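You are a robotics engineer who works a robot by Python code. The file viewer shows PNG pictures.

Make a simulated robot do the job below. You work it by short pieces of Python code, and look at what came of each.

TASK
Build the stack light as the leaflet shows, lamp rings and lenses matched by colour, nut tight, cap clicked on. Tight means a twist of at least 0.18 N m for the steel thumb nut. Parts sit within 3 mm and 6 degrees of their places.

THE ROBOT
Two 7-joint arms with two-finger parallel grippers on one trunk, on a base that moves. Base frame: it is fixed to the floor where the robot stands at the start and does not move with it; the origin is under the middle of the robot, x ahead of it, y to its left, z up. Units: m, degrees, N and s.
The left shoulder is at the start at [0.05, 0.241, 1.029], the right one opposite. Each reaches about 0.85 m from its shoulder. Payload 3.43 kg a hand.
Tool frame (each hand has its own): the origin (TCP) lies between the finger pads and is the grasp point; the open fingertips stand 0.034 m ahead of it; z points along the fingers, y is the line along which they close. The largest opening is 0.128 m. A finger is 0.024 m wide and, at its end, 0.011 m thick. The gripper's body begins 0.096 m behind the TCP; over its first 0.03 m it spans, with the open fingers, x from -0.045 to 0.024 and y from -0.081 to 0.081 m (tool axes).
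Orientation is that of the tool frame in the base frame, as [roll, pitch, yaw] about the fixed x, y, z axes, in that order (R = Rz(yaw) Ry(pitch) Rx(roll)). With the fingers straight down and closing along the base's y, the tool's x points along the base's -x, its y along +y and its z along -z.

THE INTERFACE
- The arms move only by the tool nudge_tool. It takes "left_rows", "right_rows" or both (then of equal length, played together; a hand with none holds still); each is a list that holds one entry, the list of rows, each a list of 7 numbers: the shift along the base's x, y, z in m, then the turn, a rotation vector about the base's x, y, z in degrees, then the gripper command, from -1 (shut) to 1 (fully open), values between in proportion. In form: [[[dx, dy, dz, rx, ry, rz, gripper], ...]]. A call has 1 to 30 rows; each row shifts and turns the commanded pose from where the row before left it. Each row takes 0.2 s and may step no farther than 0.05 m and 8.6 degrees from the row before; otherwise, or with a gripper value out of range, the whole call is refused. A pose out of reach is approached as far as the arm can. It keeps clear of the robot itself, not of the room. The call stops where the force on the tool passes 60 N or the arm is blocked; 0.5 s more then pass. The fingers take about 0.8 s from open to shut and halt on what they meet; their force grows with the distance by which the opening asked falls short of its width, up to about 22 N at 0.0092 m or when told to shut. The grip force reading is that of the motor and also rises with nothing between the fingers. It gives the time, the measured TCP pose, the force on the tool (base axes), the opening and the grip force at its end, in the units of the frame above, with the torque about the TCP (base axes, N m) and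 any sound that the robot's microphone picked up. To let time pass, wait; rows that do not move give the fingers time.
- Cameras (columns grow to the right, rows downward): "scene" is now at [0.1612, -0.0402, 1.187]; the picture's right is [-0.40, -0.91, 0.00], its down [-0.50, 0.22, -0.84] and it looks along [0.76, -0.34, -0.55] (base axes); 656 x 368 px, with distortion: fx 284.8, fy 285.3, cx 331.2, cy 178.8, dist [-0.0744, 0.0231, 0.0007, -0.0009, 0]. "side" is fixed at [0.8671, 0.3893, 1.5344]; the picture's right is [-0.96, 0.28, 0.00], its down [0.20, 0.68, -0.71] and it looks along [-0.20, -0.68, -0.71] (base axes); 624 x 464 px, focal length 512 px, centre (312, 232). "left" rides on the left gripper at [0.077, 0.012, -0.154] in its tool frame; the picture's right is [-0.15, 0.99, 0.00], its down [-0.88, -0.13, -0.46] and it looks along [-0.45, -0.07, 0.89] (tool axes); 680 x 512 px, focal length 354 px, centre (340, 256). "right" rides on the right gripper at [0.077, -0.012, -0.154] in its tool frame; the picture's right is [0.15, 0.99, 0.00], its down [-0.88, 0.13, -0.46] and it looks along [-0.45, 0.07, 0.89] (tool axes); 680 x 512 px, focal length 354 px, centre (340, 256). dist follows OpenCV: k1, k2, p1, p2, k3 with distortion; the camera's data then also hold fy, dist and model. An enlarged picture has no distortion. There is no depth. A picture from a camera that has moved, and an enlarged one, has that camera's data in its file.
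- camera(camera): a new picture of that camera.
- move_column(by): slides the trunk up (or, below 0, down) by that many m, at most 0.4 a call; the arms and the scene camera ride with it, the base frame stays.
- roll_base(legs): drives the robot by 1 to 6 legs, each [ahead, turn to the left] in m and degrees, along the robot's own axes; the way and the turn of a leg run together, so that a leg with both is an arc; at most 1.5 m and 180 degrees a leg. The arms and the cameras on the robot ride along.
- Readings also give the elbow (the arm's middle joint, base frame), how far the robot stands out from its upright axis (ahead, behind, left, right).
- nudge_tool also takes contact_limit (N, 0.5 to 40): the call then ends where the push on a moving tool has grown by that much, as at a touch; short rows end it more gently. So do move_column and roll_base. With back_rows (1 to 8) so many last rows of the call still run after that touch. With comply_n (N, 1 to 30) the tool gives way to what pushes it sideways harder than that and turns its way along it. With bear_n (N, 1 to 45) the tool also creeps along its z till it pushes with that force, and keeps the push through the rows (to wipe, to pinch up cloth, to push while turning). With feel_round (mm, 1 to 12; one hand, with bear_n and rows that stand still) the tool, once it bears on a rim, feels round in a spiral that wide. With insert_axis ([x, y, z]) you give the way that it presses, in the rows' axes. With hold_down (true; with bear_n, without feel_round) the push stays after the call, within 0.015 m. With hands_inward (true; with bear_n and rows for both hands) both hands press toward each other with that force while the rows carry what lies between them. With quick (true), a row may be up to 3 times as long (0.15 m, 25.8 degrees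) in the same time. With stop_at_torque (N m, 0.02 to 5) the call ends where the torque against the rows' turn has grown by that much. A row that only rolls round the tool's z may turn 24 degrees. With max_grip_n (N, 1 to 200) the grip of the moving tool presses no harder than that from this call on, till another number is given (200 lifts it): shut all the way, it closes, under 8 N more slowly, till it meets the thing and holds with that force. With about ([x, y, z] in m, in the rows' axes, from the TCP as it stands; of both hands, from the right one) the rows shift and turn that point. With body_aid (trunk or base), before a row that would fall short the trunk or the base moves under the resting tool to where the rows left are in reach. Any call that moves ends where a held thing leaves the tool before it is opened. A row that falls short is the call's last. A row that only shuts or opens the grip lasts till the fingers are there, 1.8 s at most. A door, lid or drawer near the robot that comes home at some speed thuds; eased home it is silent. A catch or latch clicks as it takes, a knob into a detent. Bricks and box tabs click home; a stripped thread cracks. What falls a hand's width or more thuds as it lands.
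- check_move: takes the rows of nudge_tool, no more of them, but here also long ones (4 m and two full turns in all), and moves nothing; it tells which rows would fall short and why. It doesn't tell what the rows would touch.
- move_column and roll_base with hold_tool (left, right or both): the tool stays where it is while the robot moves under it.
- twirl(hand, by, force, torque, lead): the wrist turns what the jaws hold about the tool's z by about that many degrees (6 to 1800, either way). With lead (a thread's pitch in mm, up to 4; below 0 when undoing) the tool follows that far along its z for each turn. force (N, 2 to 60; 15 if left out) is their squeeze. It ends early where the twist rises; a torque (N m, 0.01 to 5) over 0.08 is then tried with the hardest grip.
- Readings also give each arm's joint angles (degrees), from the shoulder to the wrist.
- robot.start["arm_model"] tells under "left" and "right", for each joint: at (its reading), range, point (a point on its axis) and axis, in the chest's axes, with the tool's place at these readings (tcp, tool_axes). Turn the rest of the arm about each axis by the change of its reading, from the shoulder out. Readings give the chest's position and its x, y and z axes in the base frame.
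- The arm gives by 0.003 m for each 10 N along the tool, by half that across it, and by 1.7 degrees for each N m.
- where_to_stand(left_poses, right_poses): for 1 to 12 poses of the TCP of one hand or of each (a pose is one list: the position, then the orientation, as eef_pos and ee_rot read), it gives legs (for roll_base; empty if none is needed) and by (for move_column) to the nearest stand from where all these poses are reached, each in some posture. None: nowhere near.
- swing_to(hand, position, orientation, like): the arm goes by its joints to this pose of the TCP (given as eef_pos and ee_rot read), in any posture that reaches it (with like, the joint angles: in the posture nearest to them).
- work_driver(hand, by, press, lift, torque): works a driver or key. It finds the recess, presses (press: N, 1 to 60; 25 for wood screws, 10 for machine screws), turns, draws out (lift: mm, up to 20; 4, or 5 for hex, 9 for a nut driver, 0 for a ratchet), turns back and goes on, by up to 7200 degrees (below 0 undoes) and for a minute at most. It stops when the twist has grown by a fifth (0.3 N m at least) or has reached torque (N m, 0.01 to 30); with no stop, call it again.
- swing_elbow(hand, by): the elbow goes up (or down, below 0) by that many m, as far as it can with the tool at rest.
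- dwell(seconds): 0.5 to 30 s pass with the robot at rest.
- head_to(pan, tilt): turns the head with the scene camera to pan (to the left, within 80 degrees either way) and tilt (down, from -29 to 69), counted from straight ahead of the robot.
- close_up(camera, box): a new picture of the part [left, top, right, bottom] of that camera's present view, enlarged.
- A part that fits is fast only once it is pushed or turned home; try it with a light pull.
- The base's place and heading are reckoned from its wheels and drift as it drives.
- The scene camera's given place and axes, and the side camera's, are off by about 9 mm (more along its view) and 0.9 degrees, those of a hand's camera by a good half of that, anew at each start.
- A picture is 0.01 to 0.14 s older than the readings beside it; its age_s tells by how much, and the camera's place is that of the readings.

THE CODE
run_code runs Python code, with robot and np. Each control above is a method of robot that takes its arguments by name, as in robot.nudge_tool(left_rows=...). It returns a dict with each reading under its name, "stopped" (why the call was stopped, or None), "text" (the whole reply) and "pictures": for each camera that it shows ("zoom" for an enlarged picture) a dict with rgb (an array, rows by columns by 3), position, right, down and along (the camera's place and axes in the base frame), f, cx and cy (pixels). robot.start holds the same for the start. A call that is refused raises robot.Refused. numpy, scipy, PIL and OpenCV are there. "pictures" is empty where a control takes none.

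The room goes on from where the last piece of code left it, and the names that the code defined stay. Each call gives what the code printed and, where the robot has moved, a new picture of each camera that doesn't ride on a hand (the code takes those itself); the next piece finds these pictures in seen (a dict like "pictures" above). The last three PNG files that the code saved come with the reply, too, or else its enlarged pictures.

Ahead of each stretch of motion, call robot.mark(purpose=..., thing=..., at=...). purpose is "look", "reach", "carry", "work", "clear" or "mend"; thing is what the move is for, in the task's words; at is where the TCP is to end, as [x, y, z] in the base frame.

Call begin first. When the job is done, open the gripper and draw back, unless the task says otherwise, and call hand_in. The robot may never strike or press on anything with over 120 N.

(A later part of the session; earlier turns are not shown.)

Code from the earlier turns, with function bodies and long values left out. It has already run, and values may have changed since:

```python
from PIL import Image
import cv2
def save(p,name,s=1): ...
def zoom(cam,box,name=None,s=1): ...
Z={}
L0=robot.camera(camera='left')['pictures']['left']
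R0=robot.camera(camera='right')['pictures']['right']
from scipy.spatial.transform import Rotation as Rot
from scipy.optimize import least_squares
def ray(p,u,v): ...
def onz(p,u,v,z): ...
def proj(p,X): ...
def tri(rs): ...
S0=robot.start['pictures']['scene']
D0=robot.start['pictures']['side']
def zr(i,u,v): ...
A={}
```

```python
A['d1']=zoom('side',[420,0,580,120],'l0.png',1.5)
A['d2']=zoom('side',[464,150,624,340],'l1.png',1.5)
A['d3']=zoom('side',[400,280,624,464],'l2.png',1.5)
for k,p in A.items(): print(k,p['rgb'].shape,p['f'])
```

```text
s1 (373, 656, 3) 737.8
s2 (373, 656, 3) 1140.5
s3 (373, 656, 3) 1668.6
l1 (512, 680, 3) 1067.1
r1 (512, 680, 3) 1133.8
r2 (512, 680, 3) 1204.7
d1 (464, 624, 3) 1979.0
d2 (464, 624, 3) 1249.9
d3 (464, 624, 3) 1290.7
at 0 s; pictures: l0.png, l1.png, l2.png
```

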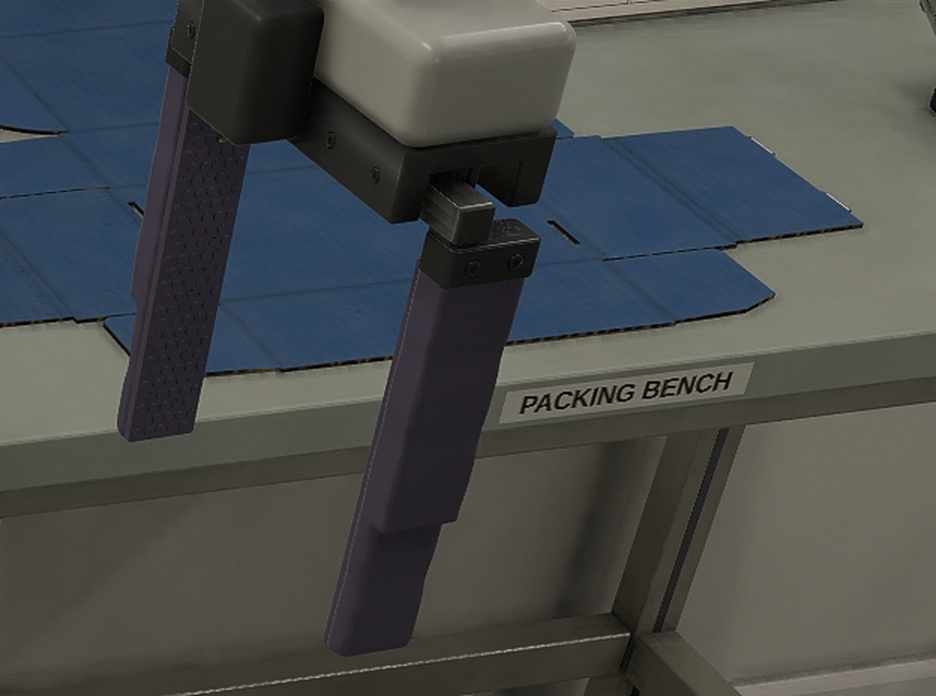

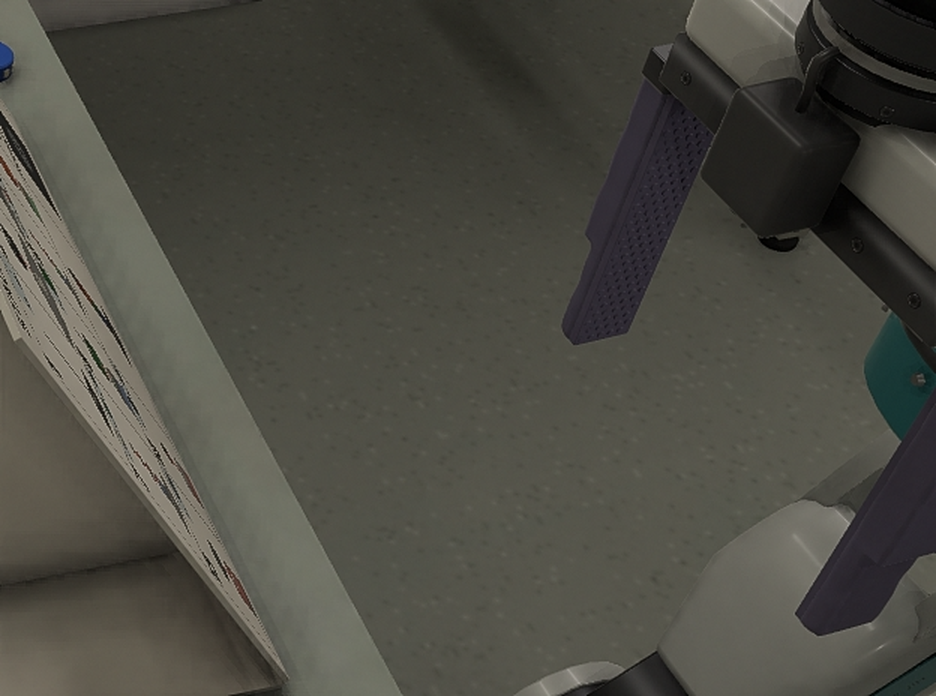

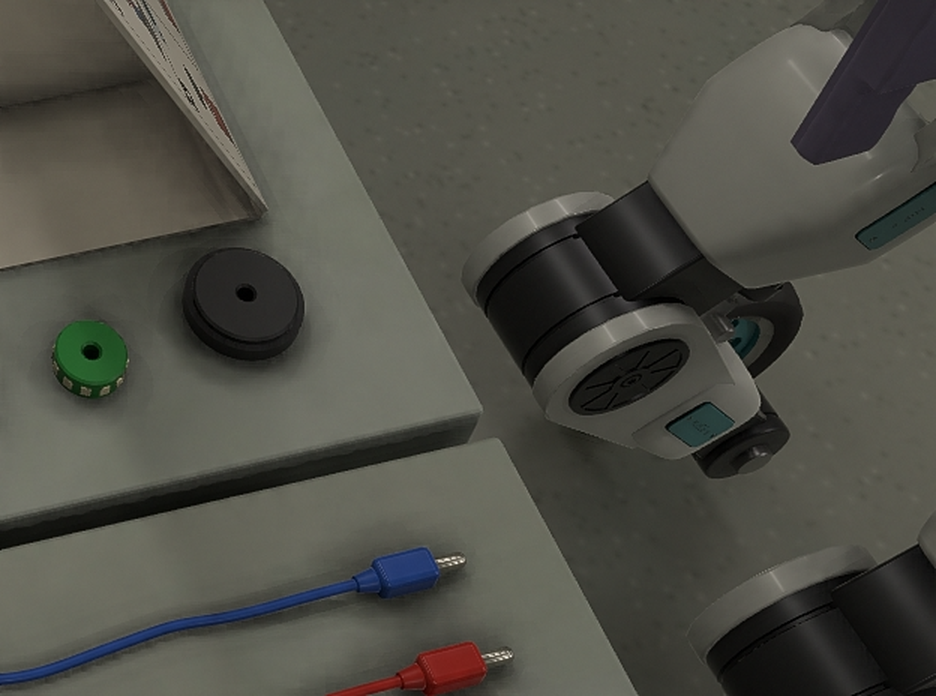

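```python
def Rm(e): return Rot.from_euler('xyz',e,degrees=True).as_matrix()
st=robot.start
POSE0={h:(np.array(st[h+'_eef_pos']),Rm(st[h+'_ee_rot'])) for h in('left','right')}
# camera correction in camera's own frame: 3 shift, 3 rotvec
def corr(p,c):
    q={k:v for k,v in p.items()}
    M=np.stack([p['right'],p['down'],p['along']],1)
    U,_,Vt=np.linalg.svd(M);M=U@Vt
    q['position']=np.array(p['position'])+M@c[:3]
    M2=M@Rot.from_rotvec(c[3:6]).as_matrix()
    q['right'],q['down'],q['along']=M2.T
    return q
obs=[] # (cam, pic, name, u, v, sigma_px)
def ob(cam,p,s,lst,sig=1.0):
    for n,(u,v) in lst.items(): obs.append((cam,p,n,(u+.5)/s-.5,(v+.5)/s-.5,sig))
ob('side',Z[3],1.6,dict(rG=(552,360),dA=(755,284),rO=(199,451),sA=(380,409),sheet=(234,293),nut=(79,181)))
ob('side',Z[2],1.6,dict(rR=(386,461),dB=(142,454),lid=(640,279),sB=(244,208)))
ob('side',Z[0],1.6,dict(rB=(849,320),sD=(471,400),dC=(784,240),rod=(174,50),dD=(184,413),hous=(390,284),rodb=(246,592)))
ob('side',A['d3'],1.5,dict(tcorner=(481,411),lBL=(266,211)),2)
ob('side',A['d1'],1.5,dict(fR0=(161.5,436.5),fR1=(376,650.5)),2)
ob('side',A['d2'],1.5,dict(fL0=(602,338.5),fL1=(847.5,628.5)),2)
ob('scene',A['s1'],1.6,dict(rG=(462,372),dA=(481,478),rO=(458,230),sA=(457,298),rR=(478,89),lBL=(603,524)))
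ob('scene',A['s2'],1.6,dict(rB=(508,416),dC=(636,347),lBR=(365,465)))
ob('scene',A['s3'],1.6,dict(rod=(214,134)))
ob('left',A['l1'],1.4,dict(rG=(492,356),dA=(436,164),rO=(537,627),sA=(518,495),sheet=(369,562),lBL=(283,69),nut=(258,681)))
ob('right',A['r1'],1.4,dict(rB=(369,152),sD=(388,645),lBR=(552,183)),1.5)
ob('right',A['r2'],1.4,dict(dA=(445,400),tcorner=(737,190)),1.5)
known={'fR0':POSE0['right'][0]+POSE0['right'][1]@[0,-.065,.034],'fR1':POSE0['right'][0]+POSE0['right'][1]@[0,.074,.034],
       'fL0':POSE0['left'][0]+POSE0['left'][1]@[0,-.065,.034],'fL1':POSE0['left'][0]+POSE0['left'][1]@[0,.074,.034]}
cams=['side','scene','left','right']
sig0={'side':(.006,.009),'scene':(.006,.009),'left':(.003,.005),'right':(.003,.005)}
names=sorted({o[2] for o in obs if sum(1 for q in obs if q[2]==o[2])>1 or o[2] in known})
X0=np.array([known[n] if n in known else tri([ray(o[1],o[3],o[4]) for o in obs if o[2]==n])[0] for n in names])
def res(x):
    C=dict(zip(cams,x[:24].reshape(4,6)));X=dict(zip(names,x[24:].reshape(-1,3)));r=[]
    for cam,p,n,u,v,s in obs:
        if n in X: r+=list((proj(corr(p,C[cam]),X[n])-[u,v])/s)
    for c in cams: r+=list(C[c][:3]/sig0[c][0])+list(C[c][3:]/sig0[c][1])
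    for n in known: r+=list((X[n]-known[n])/.0015)
    for a,b in[('rG','rO'),('rG','rB'),('rG','rR'),('dA','dC'),('sA','sD'),('lBL','lBR')]: r.append((X[a][2]-X[b][2])/.0003)
    return np.array(r)
s=least_squares(res,np.r_[np.zeros(24),X0.ravel()],x_scale=.001)
CAL=dict(zip(cams,s.x[:24].reshape(4,6)));XP=dict(zip(names,s.x[24:].reshape(-1,3)))
print(s.cost,len(s.fun));print(CAL)
for n in names: print(n,XP[n])
print(np.round(s.fun,1))
```

```text
10.87594660961051 120
{'side': array([-0.0015,  0.0023,  0.0007,  0.0093, -0.0087,  0.003 ]), 'scene': array([-0.0042,  0.0033,  0.0123,  0.0027, -0.0112, -0.0097]), 'left': array([ 0.0025, -0.0026, -0.0026,  0.001 ,  0.0004,  0.0017]), 'right': array([-0.001 , -0.0001,  0.0019,  0.0017,  0.0003,  0.0081])}
dA [0.5519 0.0218 0.8141]
dC [ 0.4972 -0.5575  0.8141]
fL0 [ 0.4372 -0.0037  1.0177]
fL1 [0.4365 0.1358 1.0176]
fR0 [ 0.366  -0.4164  1.053 ]
fR1 [ 0.3658 -0.2773  1.053 ]
lBL [ 0.52   -0.0191  0.8029]
lBR [ 0.4937 -0.4403  0.8029]
nut [ 0.7501 -0.0782  0.8132]
rB [ 0.4879 -0.4921  0.8109]
rG [0.6244 0.027  0.8109]
rO [0.741  0.0249 0.8109]
rR [0.8949 0.0071 0.8109]
rod [ 0.7943 -0.3716  1.0788]
sA [0.6822 0.027  0.81  ]
sD [ 0.6722 -0.4877  0.81  ]
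sheet [ 0.7112 -0.0305  0.8012]
tcorner [0.4766 0.0912 0.7967]
[-0.   0.  -0.3 -0.3 -0.  -0.1  0.2 -0.1 -0.2 -0.4  0.4  0.9  0.   0.1  0.3  0.2 -0.5 -0.3  0.1 -0.2 -0.  -0.1  0.3  0.  -0.3 -0.1  0.1  0.1  0.   0.1  0.
  0.2 -0.1  0.1  0.1  0.2  0.3  0.4 -0.4 -0.6  0.4 -0.2  0.2  0.1 -0.2  0.2  0.1  0.1 -0.1 -0.1 -0.2 -0.3 -0.   0.1 -0.   0.1  0.4 -0.3 -0.1 -0.2  0.3  0.1
  0.3 -0.2 -0.1  0.1 -0.7  0.5 -0.2  0.4  0.3 -0.6 -0.1 -0.4  0.   0.4 -0.1  0.1 -0.3  0.4  0.1  1.  -1.   0.3 -0.7  0.5  2.1  0.3 -1.2 -1.1  0.8 -0.9 -0.9
  0.2  0.1  0.3 -0.3 -0.   0.6  0.3  0.1  1.6  0.1 -0.1  0.1 -0.  -0.1  0.1 -0.  -0.2  0.2 -0.2  0.1  0.1  0.1 -0.  -0.1  0.1 -0.1  0. ]
at 0 s; pictures: none, as the robot has not moved
```

```python
def cz(cam,box):
    return corr(robot.close_up(camera=cam,box=[float(b) for b in box])['pictures']['zoom'],CAL[cam])
ZC={i:corr(Z[i],CAL['side']) for i in Z}
DC=corr(D0,CAL['side'])
def g(i,u,v,z): return onz(ZC[i],(u+.5)/1.6-.5,(v+.5)/1.6-.5,z)
P={'housing':g(0,390,282,.835),'dD':g(0,184,413,.814),'dC':XP['dC'],'dA':XP['dA'],'dB':g(2,142,454,.814),
 'rB':XP['rB'],'rG':XP['rG'],'rO':XP['rO'],'rR':XP['rR'],'sA':XP['sA'],'sD':XP['sD'],'sB':g(2,244,208,.81),'sC':g(1,814,237,.81),
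 'lid':g(2,640,279,.812),'nut':XP['nut'],'cap':g(0,381,436,.816),'LO':g(0,640,260,.835),'LR':g(1,247,114,.835),'LG':g(1,137,392,.835),'LB':g(1,147,651,.835),'burnt':g(1,594,251,.811)}
for k,v in P.items(): print(k,v)
print('plate',g(0,63,590,.807),g(0,318,492,.807),g(0,446,659,.807),g(1,526,173,.807))
print('rodb',[g(0,246,592,z) for z in(.815,.82,.825,.83)])
print('tray',[g(1,u,v,.83) for u,v in[(448,325),(724,280),(783,565),(486,626)]])
print('table',[onz(DC,u,v,.797) for u,v in[(119,119),(345,92),(502,394),(92,463)]])
SC=corr(S0,CAL['scene'])
print('leafTR',tri([ray(DC,305,84),ray(corr(A['s3'],CAL['scene']),870/1.6,294/1.6)]),'leafTL',tri([ray(DC,371,240),ray(SC,203,82)]))
print('sheet',g(0,463,470,.8),g(0,524,594,.8),g(3,201,83,.8))
print('knee',tri([ray(corr(A['d3'],CAL['side']),570/1.5,300/1.5),ray(corr(R0,CAL['right']),690/1.5,30/1.5)]))
print('packing',[onz(DC,u,v,.797) for u,v in[(345,82),(600,55)]])
def pz(cam,X,w,base=None):
    # zoom round a 3D point, w metres wide
    b=base if base is not None else DC
    u,v=proj(b,X); d=(np.array(X)-b['position'])@b['along']; h=w/2*b['f']/d
    H,W=b['rgb'].shape[:2]
    hv=h*H/W
    return cz(cam,[max(0,u-h),max(0,v-hv),min(W,u+h),min(H,v+hv)])
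PZ={k:pz('side',[*v[:2],(v[2]+.797)/2],.15) for k,v in P.items()}
print(PZ['rB']['f'])
```

```text
housing [ 0.6929 -0.5515  0.835 ]
dD [ 0.7985 -0.5109  0.814 ]
dC [ 0.4972 -0.5575  0.8141]
dA [0.5519 0.0218 0.8141]
dB [ 0.9644 -0.0143  0.814 ]
rB [ 0.4879 -0.4921  0.8109]
rG [0.6244 0.027  0.8109]
rO [0.741  0.0249 0.8109]
rR [0.8949 0.0071 0.8109]
sA [0.6822 0.027  0.81  ]
sD [ 0.6722 -0.4877  0.81  ]
sB [ 0.9246 -0.0925  0.81  ]
sC [ 0.7381 -0.2363  0.81  ]
lid [ 0.8079 -0.0298  0.812 ]
nut [ 0.7501 -0.0782  0.8132]
cap [ 0.718  -0.4672  0.816 ]
LO [ 0.5776 -0.5343  0.835 ]
LR [ 0.9362 -0.3385  0.835 ]
LG [ 0.9858 -0.2128  0.835 ]
LB [ 0.9895 -0.1058  0.835 ]
burnt [ 0.8196 -0.2525  0.811 ]
plate [ 0.8668 -0.4181  0.807 ] [ 0.7511 -0.4486  0.807 ] [ 0.7227 -0.3317  0.807 ] [ 0.8371 -0.3035  0.807 ]
rodb [array([ 0.7942, -0.386 ,  0.815 ]), array([ 0.7947, -0.3806,  0.82  ]), array([ 0.7952, -0.3752,  0.825 ]), array([ 0.7957, -0.3698,  0.83  ])]
tray [array([ 0.8776, -0.216 ,  0.83  ]), array([ 0.7782, -0.2082,  0.83  ]), array([ 0.7872, -0.0828,  0.83  ]), array([ 0.8847, -0.0876,  0.83  ])]
table [array([ 1.036 , -0.8864,  0.797 ]), array([ 0.4175, -0.8437,  0.797 ]), array([0.4844, 0.0985, 0.797 ]), array([1.0922, 0.0274, 0.797 ])]
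leafTR (array([ 0.6419, -0.447 ,  1.0635]), [0.0006, 0.0006]) leafTL (array([ 0.671 , -0.0307,  1.0639]), [0.0008, 0.0008])
sheet [ 0.685  -0.4526  0.8   ] [ 0.6803 -0.3671  0.8   ] [ 0.6957 -0.1143  0.8   ]
knee (array([ 0.1552, -0.133 ,  0.3807]), [0.0008, 0.0008])
packing [array([ 0.3989, -0.898 ,  0.797 ]), array([-0.4168, -0.825 ,  0.797 ])]
4943.9
at 0 s; pictures: 048_zoom.png, 049_zoom.png, 050_zoom.png
```

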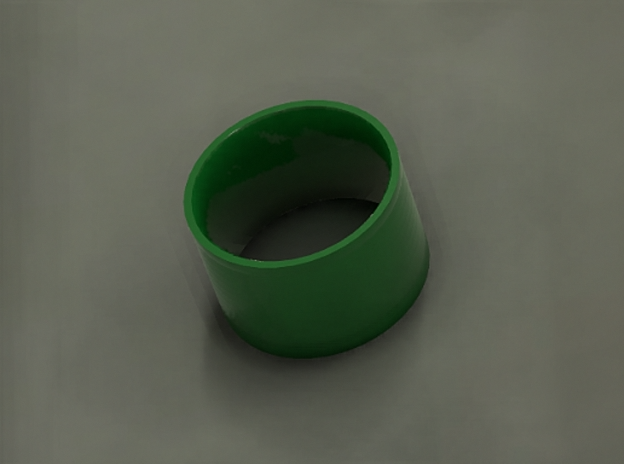

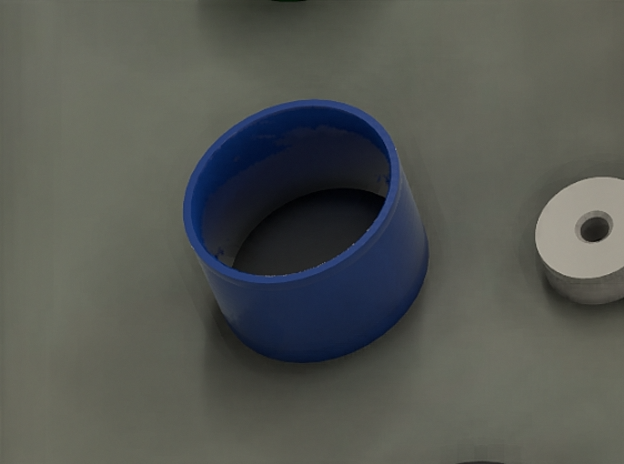

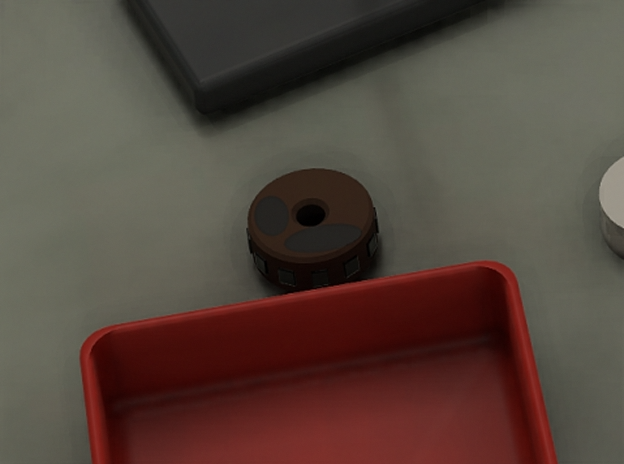

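```python
def sheet(ims,name,cols=3,gam=1.0,crop=None,s=1):
    ts=[]
    for im in ims:
        a=np.asarray(im).astype(np.float32)
        if crop: a=a[crop[1]:crop[3],crop[0]:crop[2]]
        a=(255*(a/255)**gam).astype(np.uint8)
        if s!=1: a=cv2.resize(a,None,fx=s,fy=s,interpolation=cv2.INTER_CUBIC)
        ts.append(a)
    h=max(t.shape[0] for t in ts);w=max(t.shape[1] for t in ts)
    rows=(len(ts)+cols-1)//cols
    S=np.zeros((rows*h,cols*w,3),np.uint8)
    for i,t in enumerate(ts): S[i//cols*h:i//cols*h+t.shape[0],i%cols*w:i%cols*w+t.shape[1]]=t
    Image.fromarray(S).save(name)
sheet([PZ[k]['rgb'] for k in['housing','dA','dB','dC','dD','lid']],'l0.png',3,.6,(152,82,472,382),1.2)
sheet([PZ[k]['rgb'] for k in['rB','rG','rO','rR','sA','sB','sC','sD']],'l1.png',4,.7,(212,132,412,332),1.4)
sheet([PZ[k]['rgb'] for k in['LO','LR','nut','cap']],'l2.png',2,.7,(152,82,472,382),1.4)
```

```text
at 0 s; pictures: l0.png, l1.png, l2.png
```

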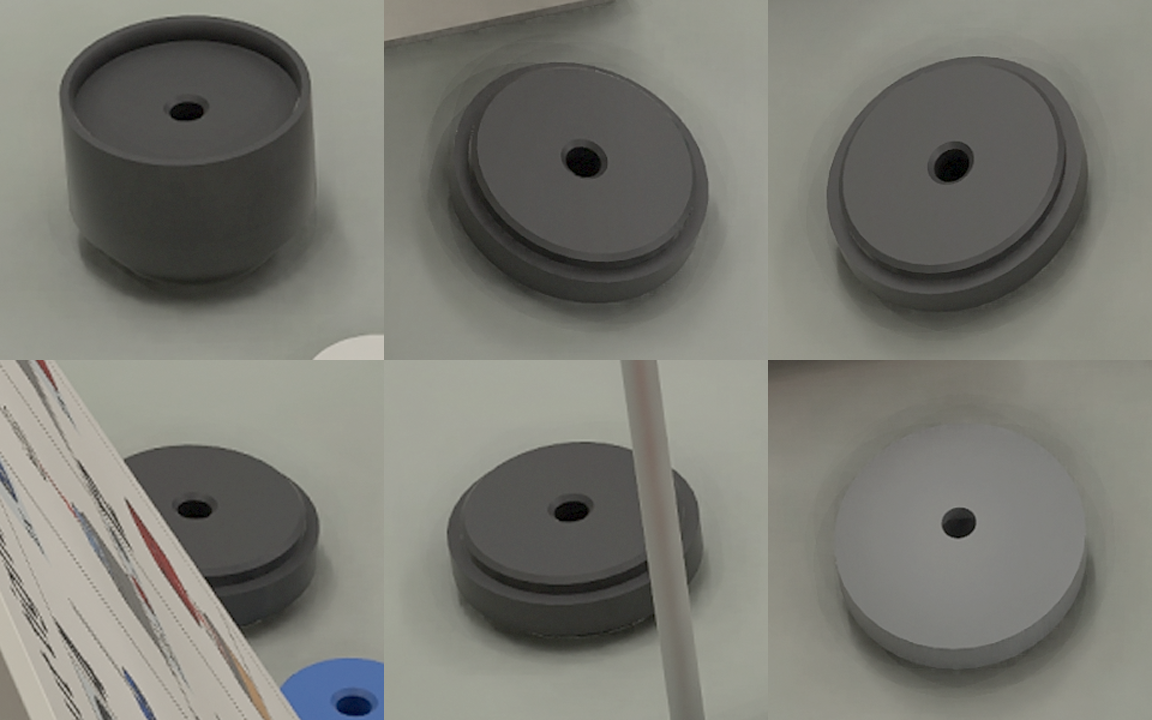

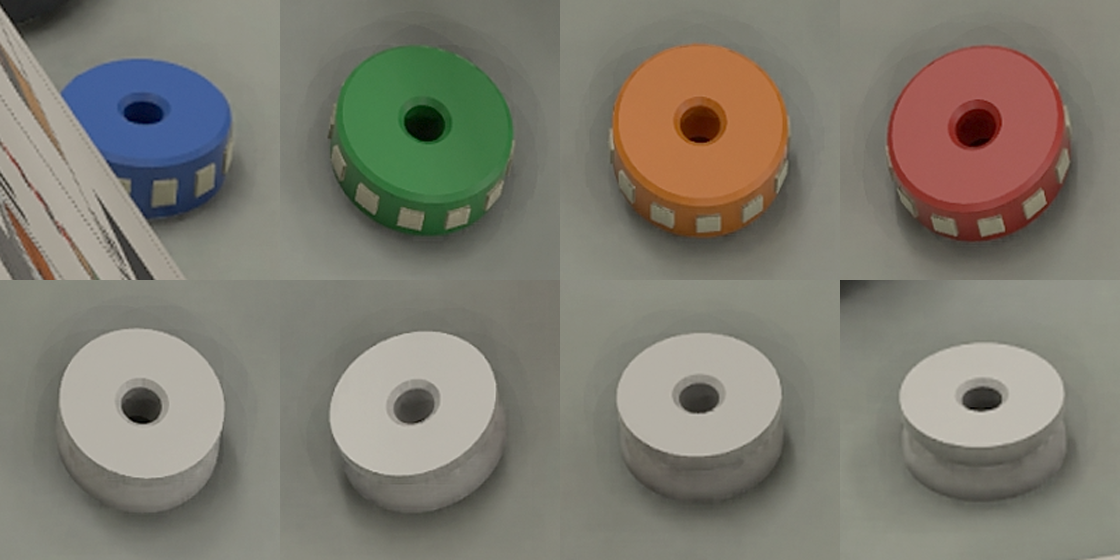

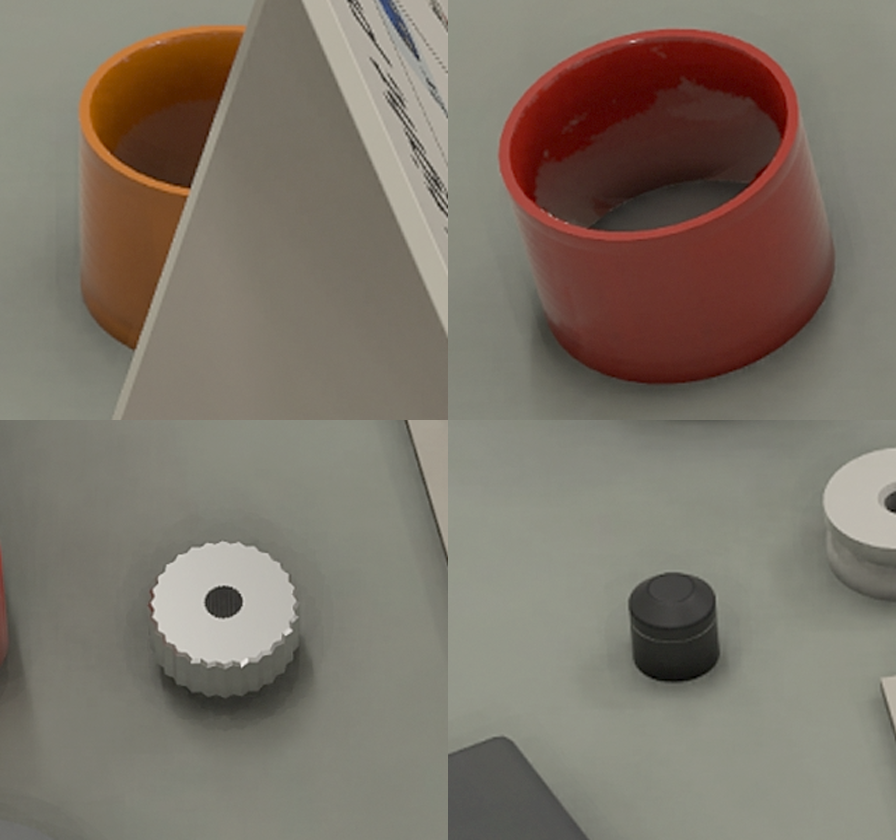

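```python
from scipy.ndimage import map_coordinates,gaussian_filter
def circ(c,r,a,ax=None):
    a=np.radians(np.asarray(a,float))
    return np.asarray(c,float)+r*np.stack([np.cos(a),np.sin(a),0*a],-1)
def edges(p,c,r,angs,w=6,gam=.6,sm=1.0):
    im=(np.asarray(p['rgb']).astype(float)/255)**gam
    im=np.stack([gaussian_filter(im[...,k],sm) for k in range(3)],-1)
    angs=np.asarray(angs,float)
    uv=proj(p,circ(c,r,angs)); t=proj(p,circ(c,r,angs+1))-proj(p,circ(c,r,angs-1)); t/=np.linalg.norm(t,axis=1)[:,None]
    n=np.stack([t[:,1],-t[:,0]],1); ss=np.arange(-w,w+.01,.25); out=[]
    H,W=im.shape[:2]
    for a,q,nn in zip(angs,uv,n):
        pts=q+ss[:,None]*nn
        if pts.min()<2 or pts[:,0].max()>W-3 or pts[:,1].max()>H-3: continue
        v=np.stack([map_coordinates(im[...,k],[pts[:,1]-.5,pts[:,0]-.5],order=3,prefilter=False) for k in range(3)],1)
        gr=np.linalg.norm(np.gradient(v,axis=0),axis=1); i=gr.argmax()
        if 0<i<len(ss)-1: out.append((*pts[i],gr[i]))
    return np.array(out).reshape(-1,3)
def backz(p,uv,z):
    d=p['along']+np.outer((uv[:,0]-p['cx'])/p['f'],p['right'])+np.outer((uv[:,1]-p['cy'])/p['f'],p['down'])
    return p['position']+d*((z-p['position'][2])/d[:,2])[:,None]
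def fitc(p,c,r,angs=np.arange(0,360,4),fixr=False,ws=(10,5,3)):
    c=np.array(c,float)
    for w in ws:
        e=edges(p,c,r,angs,w); X=backz(p,e,c[2])[:,:2]
        f=lambda x:(np.linalg.norm(X-x[:2],axis=1)-(r if fixr else x[2]))*1000
        s=least_squares(f,[c[0],c[1],r],loss='cauchy',f_scale=.15,x_scale=.001)
        c[:2]=s.x[:2]
        if not fixr: r=s.x[2]
    return c,r,float(np.median(abs(s.fun)))
def draw(p,cs,s=2,gam=.7,pts=()):
    a=(255*(np.asarray(p['rgb'])/255)**gam).astype(np.uint8); a=cv2.resize(a,None,fx=s,fy=s,interpolation=cv2.INTER_CUBIC)
    for c,r in cs:
        for u,v in proj(p,circ(c,r,np.arange(0,360,6))): cv2.circle(a,(int(u*s),int(v*s)),1,(255,255,0),-1)
    for X in pts:
        u,v=proj(p,X); cv2.drawMarker(a,(int(u*s),int(v*s)),(255,0,255),cv2.MARKER_CROSS,14,1)
    return a
TZ=.797
def near(p,c,half=70):
    a=np.degrees(np.arctan2(*(p['position'][:2]-np.array(c)[:2])[::-1])); return np.arange(a-half,a+half,3)
def zlow(p,c,r,z0,w=8):
    e=edges(p,[c[0],c[1],z0],r,near(p,c,55),w)
    s=least_squares(lambda z:(np.linalg.norm(backz(p,e,z[0])[:,:2]-c[:2],axis=1)-r)*1000,[z0],loss='cauchy',f_scale=.15,x_scale=.001)
    return s.x[0]
ims=[]
for k,r in[('LB',.025),('LR',.025),('sC',.014),('rO',.015),('nut',.013),('lid',.025)]:
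    c,r,e=fitc(PZ[k],P[k],r); zl=zlow(PZ[k],c,r,TZ); print(k,c,round(r,4),round(e,2),round(zl,4))
    ims.append(draw(PZ[k],[(c,r),([c[0],c[1],zl],r)],1.5)[120:580,220:720])
sheet(ims,'l0.png',3)
```

```text
LB [ 0.9909 -0.1067  0.835 ] 0.0241 0.13 0.7961
LR [ 0.9366 -0.3396  0.835 ] 0.0241 0.13 0.797
sC [ 0.7379 -0.2363  0.81  ] 0.014 0.01 0.7992
rO [0.7413 0.0256 0.8109] 0.015 0.02 0.7999
nut [ 0.75   -0.0785  0.8132] 0.0121 0.13 0.7972
lid [ 0.8082 -0.0269  0.812 ] 0.0249 0.01 0.7938
at 0 s; pictures: l0.png
```

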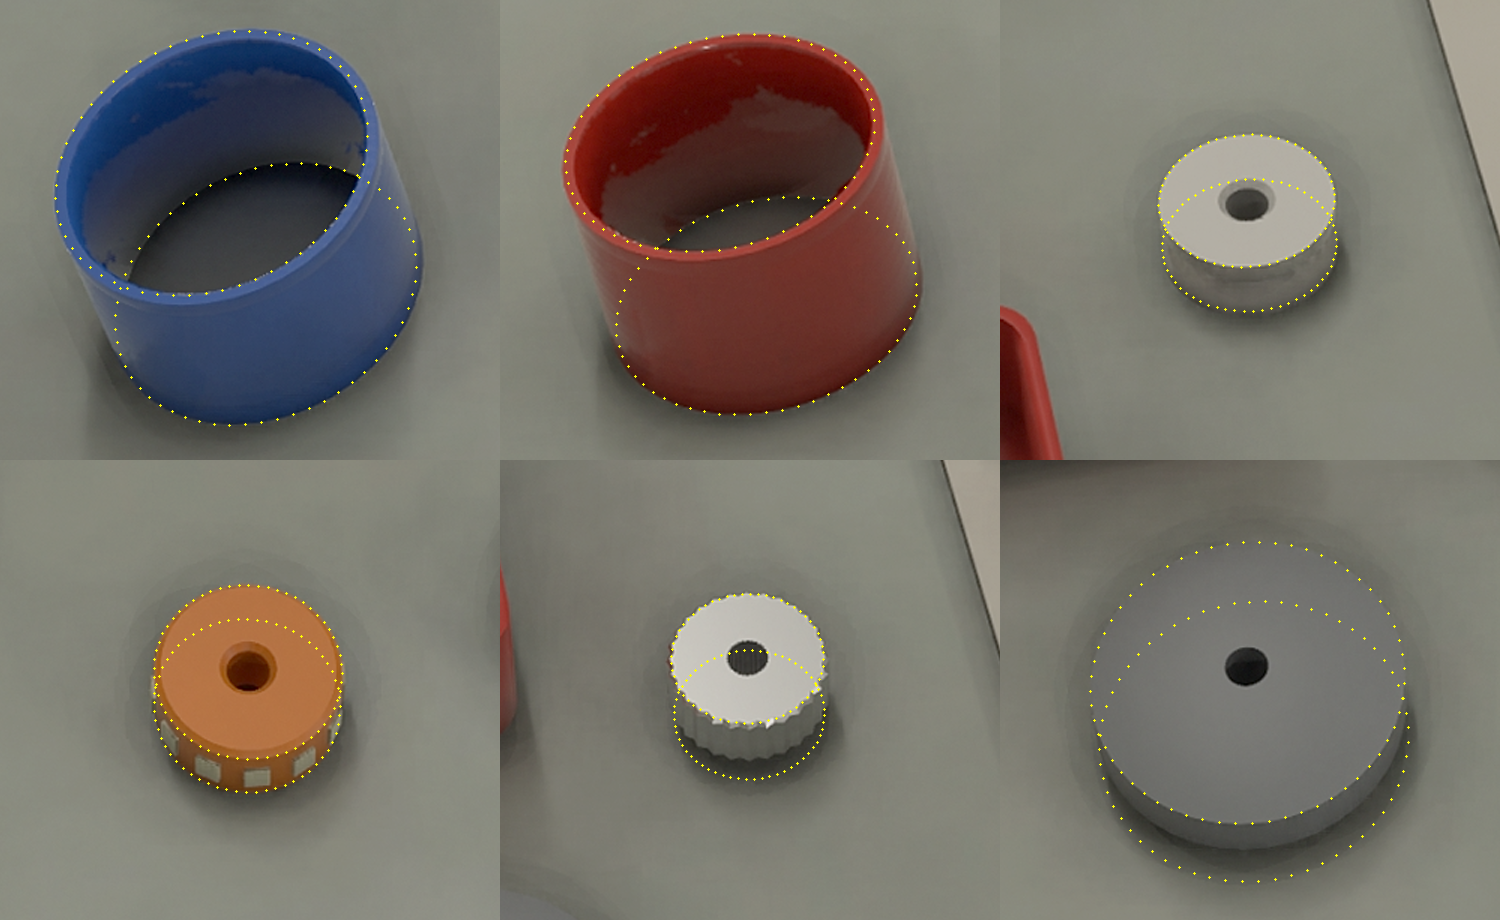

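```python
def Rt(az,th):
    # az: direction (deg) from the grasp to the wrist/camera side; th: lean toward it
    return Rot.from_euler('z',az,degrees=True).as_matrix()@Rot.from_euler('y',th,degrees=True).as_matrix()@np.diag([1,-1,-1.])
def eul(R): return Rot.from_matrix(R).as_euler('xyz',degrees=True)
def pose(p,az,th): return [float(v) for v in[*p,*eul(Rt(az,th))]]
print(Rt(180,0),Rt(180,35))
for x in(.8,.9,.95,1.0,1.05):
    r=robot.where_to_stand(left_poses=[pose([x,-.1,.84],180,0),pose([.795,-.372,1.1],180,0)],right_poses=[pose([.795,-.372,1.1],180,0)])
    print(x,r['text'] if r else r)
print({k:v for k,v in r.items()} if r else r)
```

```text
[[-1.  0.  0.]
 [ 0.  1.  0.]
 [ 0.  0. -1.]] [[-0.8192  0.      0.5736]
 [ 0.      1.     -0.    ]
 [-0.5736  0.     -0.8192]]
0.8 legs: [[0.0, -45.0], [0.4243, 0.0], [0.0, 45.0]]
by: 0.2
0.9 legs: [[0.0, -45.0], [0.4243, 0.0], [0.0, 45.0]]
by: 0.2
0.95 legs: [[0.0, -36.9], [0.375, 0.0], [0.0, 21.9]]
by: 0.2
1.0 legs: None
by: None
1.05 legs: None
by: None
{'stopped': None, 'text': 'legs: None\nby: None', 'legs': None, 'by': None, 'pictures': {}}
at 0 s; pictures: scene, side
```

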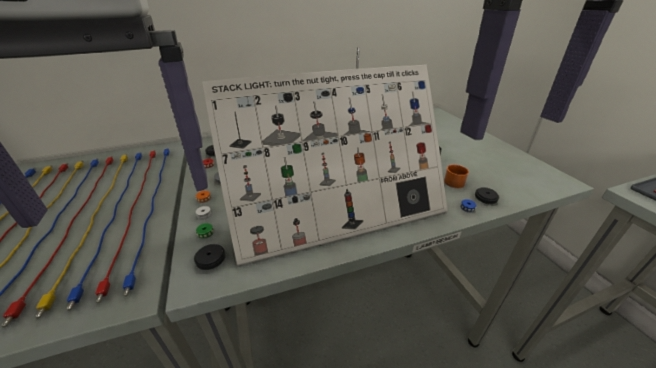

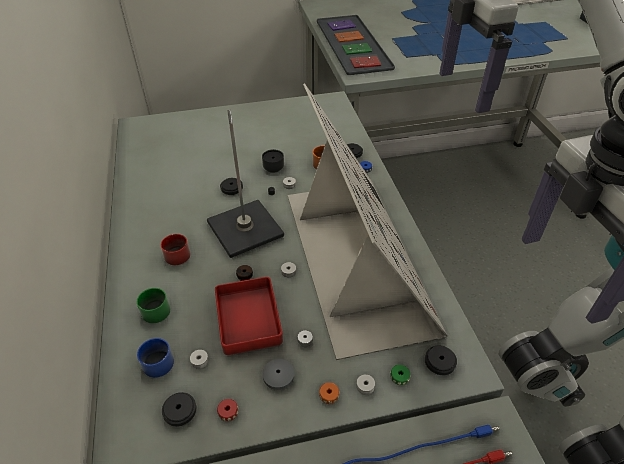

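```python
AM=robot.start['arm_model']
def rodr(a,t):
    K=np.array([[0,-a[2],a[1]],[a[2],0,-a[0]],[-a[1],a[0],0]]);return np.eye(3)+np.sin(t)*K+(1-np.cos(t))*K@K
MOD={}
for h in AM:
    m=AM[h];ax=np.array(m['axis']);ax/=np.linalg.norm(ax,axis=1)[:,None]
    T=np.array(m['tool_axes']).T;U,_,Vt=np.linalg.svd(T)
    MOD[h]=dict(at=np.radians(m['at']),lim=np.radians(m['range']),pt=np.array(m['point']),ax=ax,tcp=np.array(m['tcp']),T=U@Vt)
def fk(h,q):
    m=MOD[h];R=np.eye(3);t=np.zeros(3);pts=[];axs=[]
    for i in range(7):
        pts.append(R@m['pt'][i]+t);axs.append(R@m['ax'][i])
        Ri=rodr(m['ax'][i],q[i]-m['at'][i]); t=t+R@(m['pt'][i]-Ri@m['pt'][i]); R=R@Ri
    return R@m['tcp']+t,R@m['T'],np.array(pts),np.array(axs)
def jac(p,pts,axs): return np.vstack([np.cross(axs,p-pts).T,axs.T])
def ik(h,p,R,q0,it=60,el=None):
    q=np.array(q0,float);lim=MOD[h]['lim']
    for k in range(it):
        pp,RR,pts,axs=fk(h,q)
        e=np.r_[p-pp,Rot.from_matrix(R@RR.T).as_rotvec()*.3]
        if np.linalg.norm(e)<1e-4: break
        J=jac(pp,pts,axs);J[3:]*=.3
        dq=J.T@np.linalg.solve(J@J.T+1e-4*np.eye(6),e)
        dq*=min(1,.3/abs(dq).max()); q=np.clip(q+dq,lim[:,0],lim[:,1])
    return q,np.linalg.norm(e)
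# obstacle cloud
def quad(a,b,c,d,n=.012):
    a,b,c,d=map(np.array,(a,b,c,d));nu=int(np.linalg.norm(b-a)/n)+2;nv=int(np.linalg.norm(d-a)/n)+2
    u,v=np.meshgrid(np.linspace(0,1,nu),np.linspace(0,1,nv));u=u.reshape(-1,1);v=v.reshape(-1,1)
    return (1-v)*((1-u)*a+u*b)+v*((1-u)*d+u*c)
LEAF=np.vstack([quad([.520,-.019,.803],[.494,-.440,.803],[.644,-.448,1.064],[.673,-.029,1.064]),
  quad([.52,-.104,.8],[.696,-.114,.8],[.632,-.11,1.0],[.632,-.11,1.0]),quad([.5,-.356,.8],[.681,-.367,.8],[.615,-.362,1.0],[.615,-.362,1.0])])
RODP=np.array([[.795,-.372,z] for z in np.arange(.83,1.085,.008)])
from scipy.spatial import cKDTree
def seg_d(Pn,a,b):
    d=b-a;t=np.clip((Pn-a)@d/(d@d),0,1);return np.linalg.norm(Pn-a-t[:,None]*d,axis=1).min()
def chest(x,y,yaw,z): return np.array([x,y,z]),Rot.from_euler('z',yaw,degrees=True).as_matrix()
def armclear(h,q,ch,cloud):
    p,R,pts,_=fk(h,q);W=pts@ch[1].T+ch[0];p=ch[1]@p+ch[0];R=ch[1]@R
    return min(seg_d(cloud,W[1],W[3])-.055,seg_d(cloud,W[3],W[5])-.05,seg_d(cloud,W[5],p-R[:,2]*.16)-.045),W
def family(h,p,R,ch,n=14,seed=0):
    pl=ch[1].T@(np.array(p)-ch[0]);Rl=ch[1].T@R;rng=np.random.default_rng(seed);lim=MOD[h]['lim'];out=[]
    for k in range(n):
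        q0=np.radians([rng.uniform(0,160),rng.uniform(10,110),rng.uniform(-100,100),60,rng.uniform(-90,90),rng.uniform(30,100),rng.uniform(-120,120)])
        q,e=ik(h,pl,Rl,q0)
        if e<3e-4: out.append(q)
    return out
ch=chest(.31,-.27,-3.6,1.23)
CL=np.vstack([LEAF,RODP])
for h,p,az,th in[('right',[.795,-.372,.86],-100,35),('right',[.795,-.372,1.11],-100,35),('left',[.795,-.372,.88],90,35),('left',[.795,-.372,1.11],90,35),('left',[.99,-.106,.83],150,35),('right',[.488,-.492,.83],-100,35)]:
    print(h,p,az,th)
    for q in family(h,p,Rt(az,th),ch,8):
        c,W=armclear(h,q,ch,CL);print('  ',np.round(np.degrees(q)),round(c,3),W[3])
```

```text
right [0.795, -0.372, 0.86] -100 35
   [ 69.  39. -92.  89. -83.  46. 136.] 0.047 [ 0.5677 -0.7095  1.138 ]
   [ 71.  39. -94.  89. -81.  45. 136.] 0.047 [ 0.5704 -0.7094  1.1445]
   [ 74.  39. -99.  89. 102. -43. -44.] 0.047 [ 0.5749 -0.7086  1.1554]
   [ 59.  39. -77.  89. -91.  55. 137.] 0.047 [ 0.5524 -0.7056  1.1012]
right [0.795, -0.372, 1.11] -100 35
   [ 94.  43. -82.  97. -69.  70. 150.] 0.142 [ 0.5727 -0.724   1.2481]
   [ 93.  43. -81.  97. -69.  70. 150.] 0.142 [ 0.573  -0.7238  1.2458]
   [ 138.   25. -147.   97.   -8.   42.  110.] 0.142 [ 0.5396 -0.6469  1.432 ]
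   [ 82.  40. -66.  97. -77.  78. 153.] 0.142 [ 0.5799 -0.7153  1.2052]
left [0.795, -0.372, 0.88] 90 35
   [ 72.  18. -93.  80. -88.  47. 149.] 0.012 [0.6653 0.027  1.1365]
   [ 74.  18. -96.  80. -86.  45. 149.] 0.019 [0.6679 0.0262 1.1448]
   [ 61.  17. -77.  80.  80. -58. -32.] -0.028 [0.6457 0.0239 1.0884]
   [  78.   17. -102.   80.  -80.   41.  148.] 0.033 [0.6739 0.0226 1.1656]
left [0.795, -0.372, 1.11] 90 35
   [ 95.  20. -83.  86. -74.  66. 159.] 0.142 [0.6769 0.0358 1.2564]
   [ 95.  20. -84.  86. -74.  65. 159.] 0.142 [0.6767 0.036  1.2584]
   [ 108.   19. -101.   86.  123.  -54.  -27.] 0.142 [0.6654 0.0342 1.318 ]
   [ 99.  20. -89.  86. -69.  62. 157.] 0.142 [0.6741 0.0373 1.2771]
left [0.99, -0.106, 0.83] 150 35
   [ 86. -23. 127.  64. 120.  46.  87.] 0.048 [ 0.6578 -0.1569  1.1967]
   [ 91. -19. 139.  64. 113.  41.  83.] 0.061 [ 0.6666 -0.139   1.2176]
right [0.488, -0.492, 0.83] -100 35
   [  60.   89. -118.  136. -112.   23.  138.] 0.125 [ 0.339  -0.8238  1.211 ]
   [ 80. -23. 139. 136. 121.  95. -29.] 0.037 [ 0.6347 -0.4229  1.1661]
   [ 80. -23. 139. 136. 121.  95. -29.] 0.037 [ 0.6348 -0.4229  1.1661]
   [  40.   89.  -99.  136. -112.   24.  137.] 0.125 [ 0.3379 -0.8237  1.2104]
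   [ 88. -13. 147. 136. 116.  84. -35.] 0.07 [ 0.6514 -0.4731  1.2029]
   [-64. 105.  -1. 136.  47. -11. -15.] 0.125 [ 0.4051 -0.8181  1.2462]
   [ 88. -13. 147. 136. 116.  84. -35.] 0.07 [ 0.6515 -0.4732  1.203 ]
   [-65. 114.  -4. 136. -12.  -7.  48.] 0.125 [ 0.4488 -0.8044  1.2643]
at 0 s; pictures: none, as the robot has not moved
```

```python
def endof(legs,x=0,y=0,h=0):
    for a,t in legs:
        hh=np.radians(h);tt=np.radians(t)
        if abs(tt)<1e-6: x+=a*np.cos(hh);y+=a*np.sin(hh)
        else: x+=a/tt*(np.sin(hh+tt)-np.sin(hh));y+=a/tt*(np.cos(hh)-np.cos(hh+tt))
        h+=t
    return round(float(x),3),round(float(y),3),round(h,1)
for y in(-.3,0,.15,.3,.45,.6):
  for x in(.88,.93,.98,1.02):
    r=robot.where_to_stand(left_poses=[pose([x,y+.24,.9],180,0)],right_poses=[pose([x,y-.24,.9],180,0)])
    if r['legs'] is not None:
        e=endof(r['legs']);print(y,x,e,r['by'],'edge',round(.4766+(e[1]-.091)*.063-e[0],3))
    else: print(y,x,None)
```

```text
-0.3 0.88 (0.3, -0.3, 0.0) 0.1 edge 0.152
-0.3 0.93 (0.3, -0.3, 0.0) 0.1 edge 0.152
-0.3 0.98 None
-0.3 1.02 None
0 0.88 (0.3, -0.225, 0.0) 0.1 edge 0.157
0 0.93 None
0 0.98 None
0 1.02 None
0.15 0.88 (0.3, 0.375, 0.0) 0.1 edge 0.194
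0.15 0.93 None
0.15 0.98 None
0.15 1.02 None
0.3 0.88 (0.3, 0.375, 0.0) 0.1 edge 0.194
0.3 0.93 None
0.3 0.98 None
0.3 1.02 None
0.45 0.88 (0.376, 0.675, 0.0) 0.1 edge 0.137
0.45 0.93 (0.376, 0.675, 0.0) 0.1 edge 0.137
0.45 0.98 None
0.45 1.02 None
0.6 0.88 (0.376, 0.675, 0.0) 0.1 edge 0.137
0.6 0.93 (0.376, 0.675, 0.0) 0.1 edge 0.137
0.6 0.98 (0.376, 0.675, 0.0) 0.1 edge 0.137
0.6 1.02 None
at 0 s; pictures: scene, side
```

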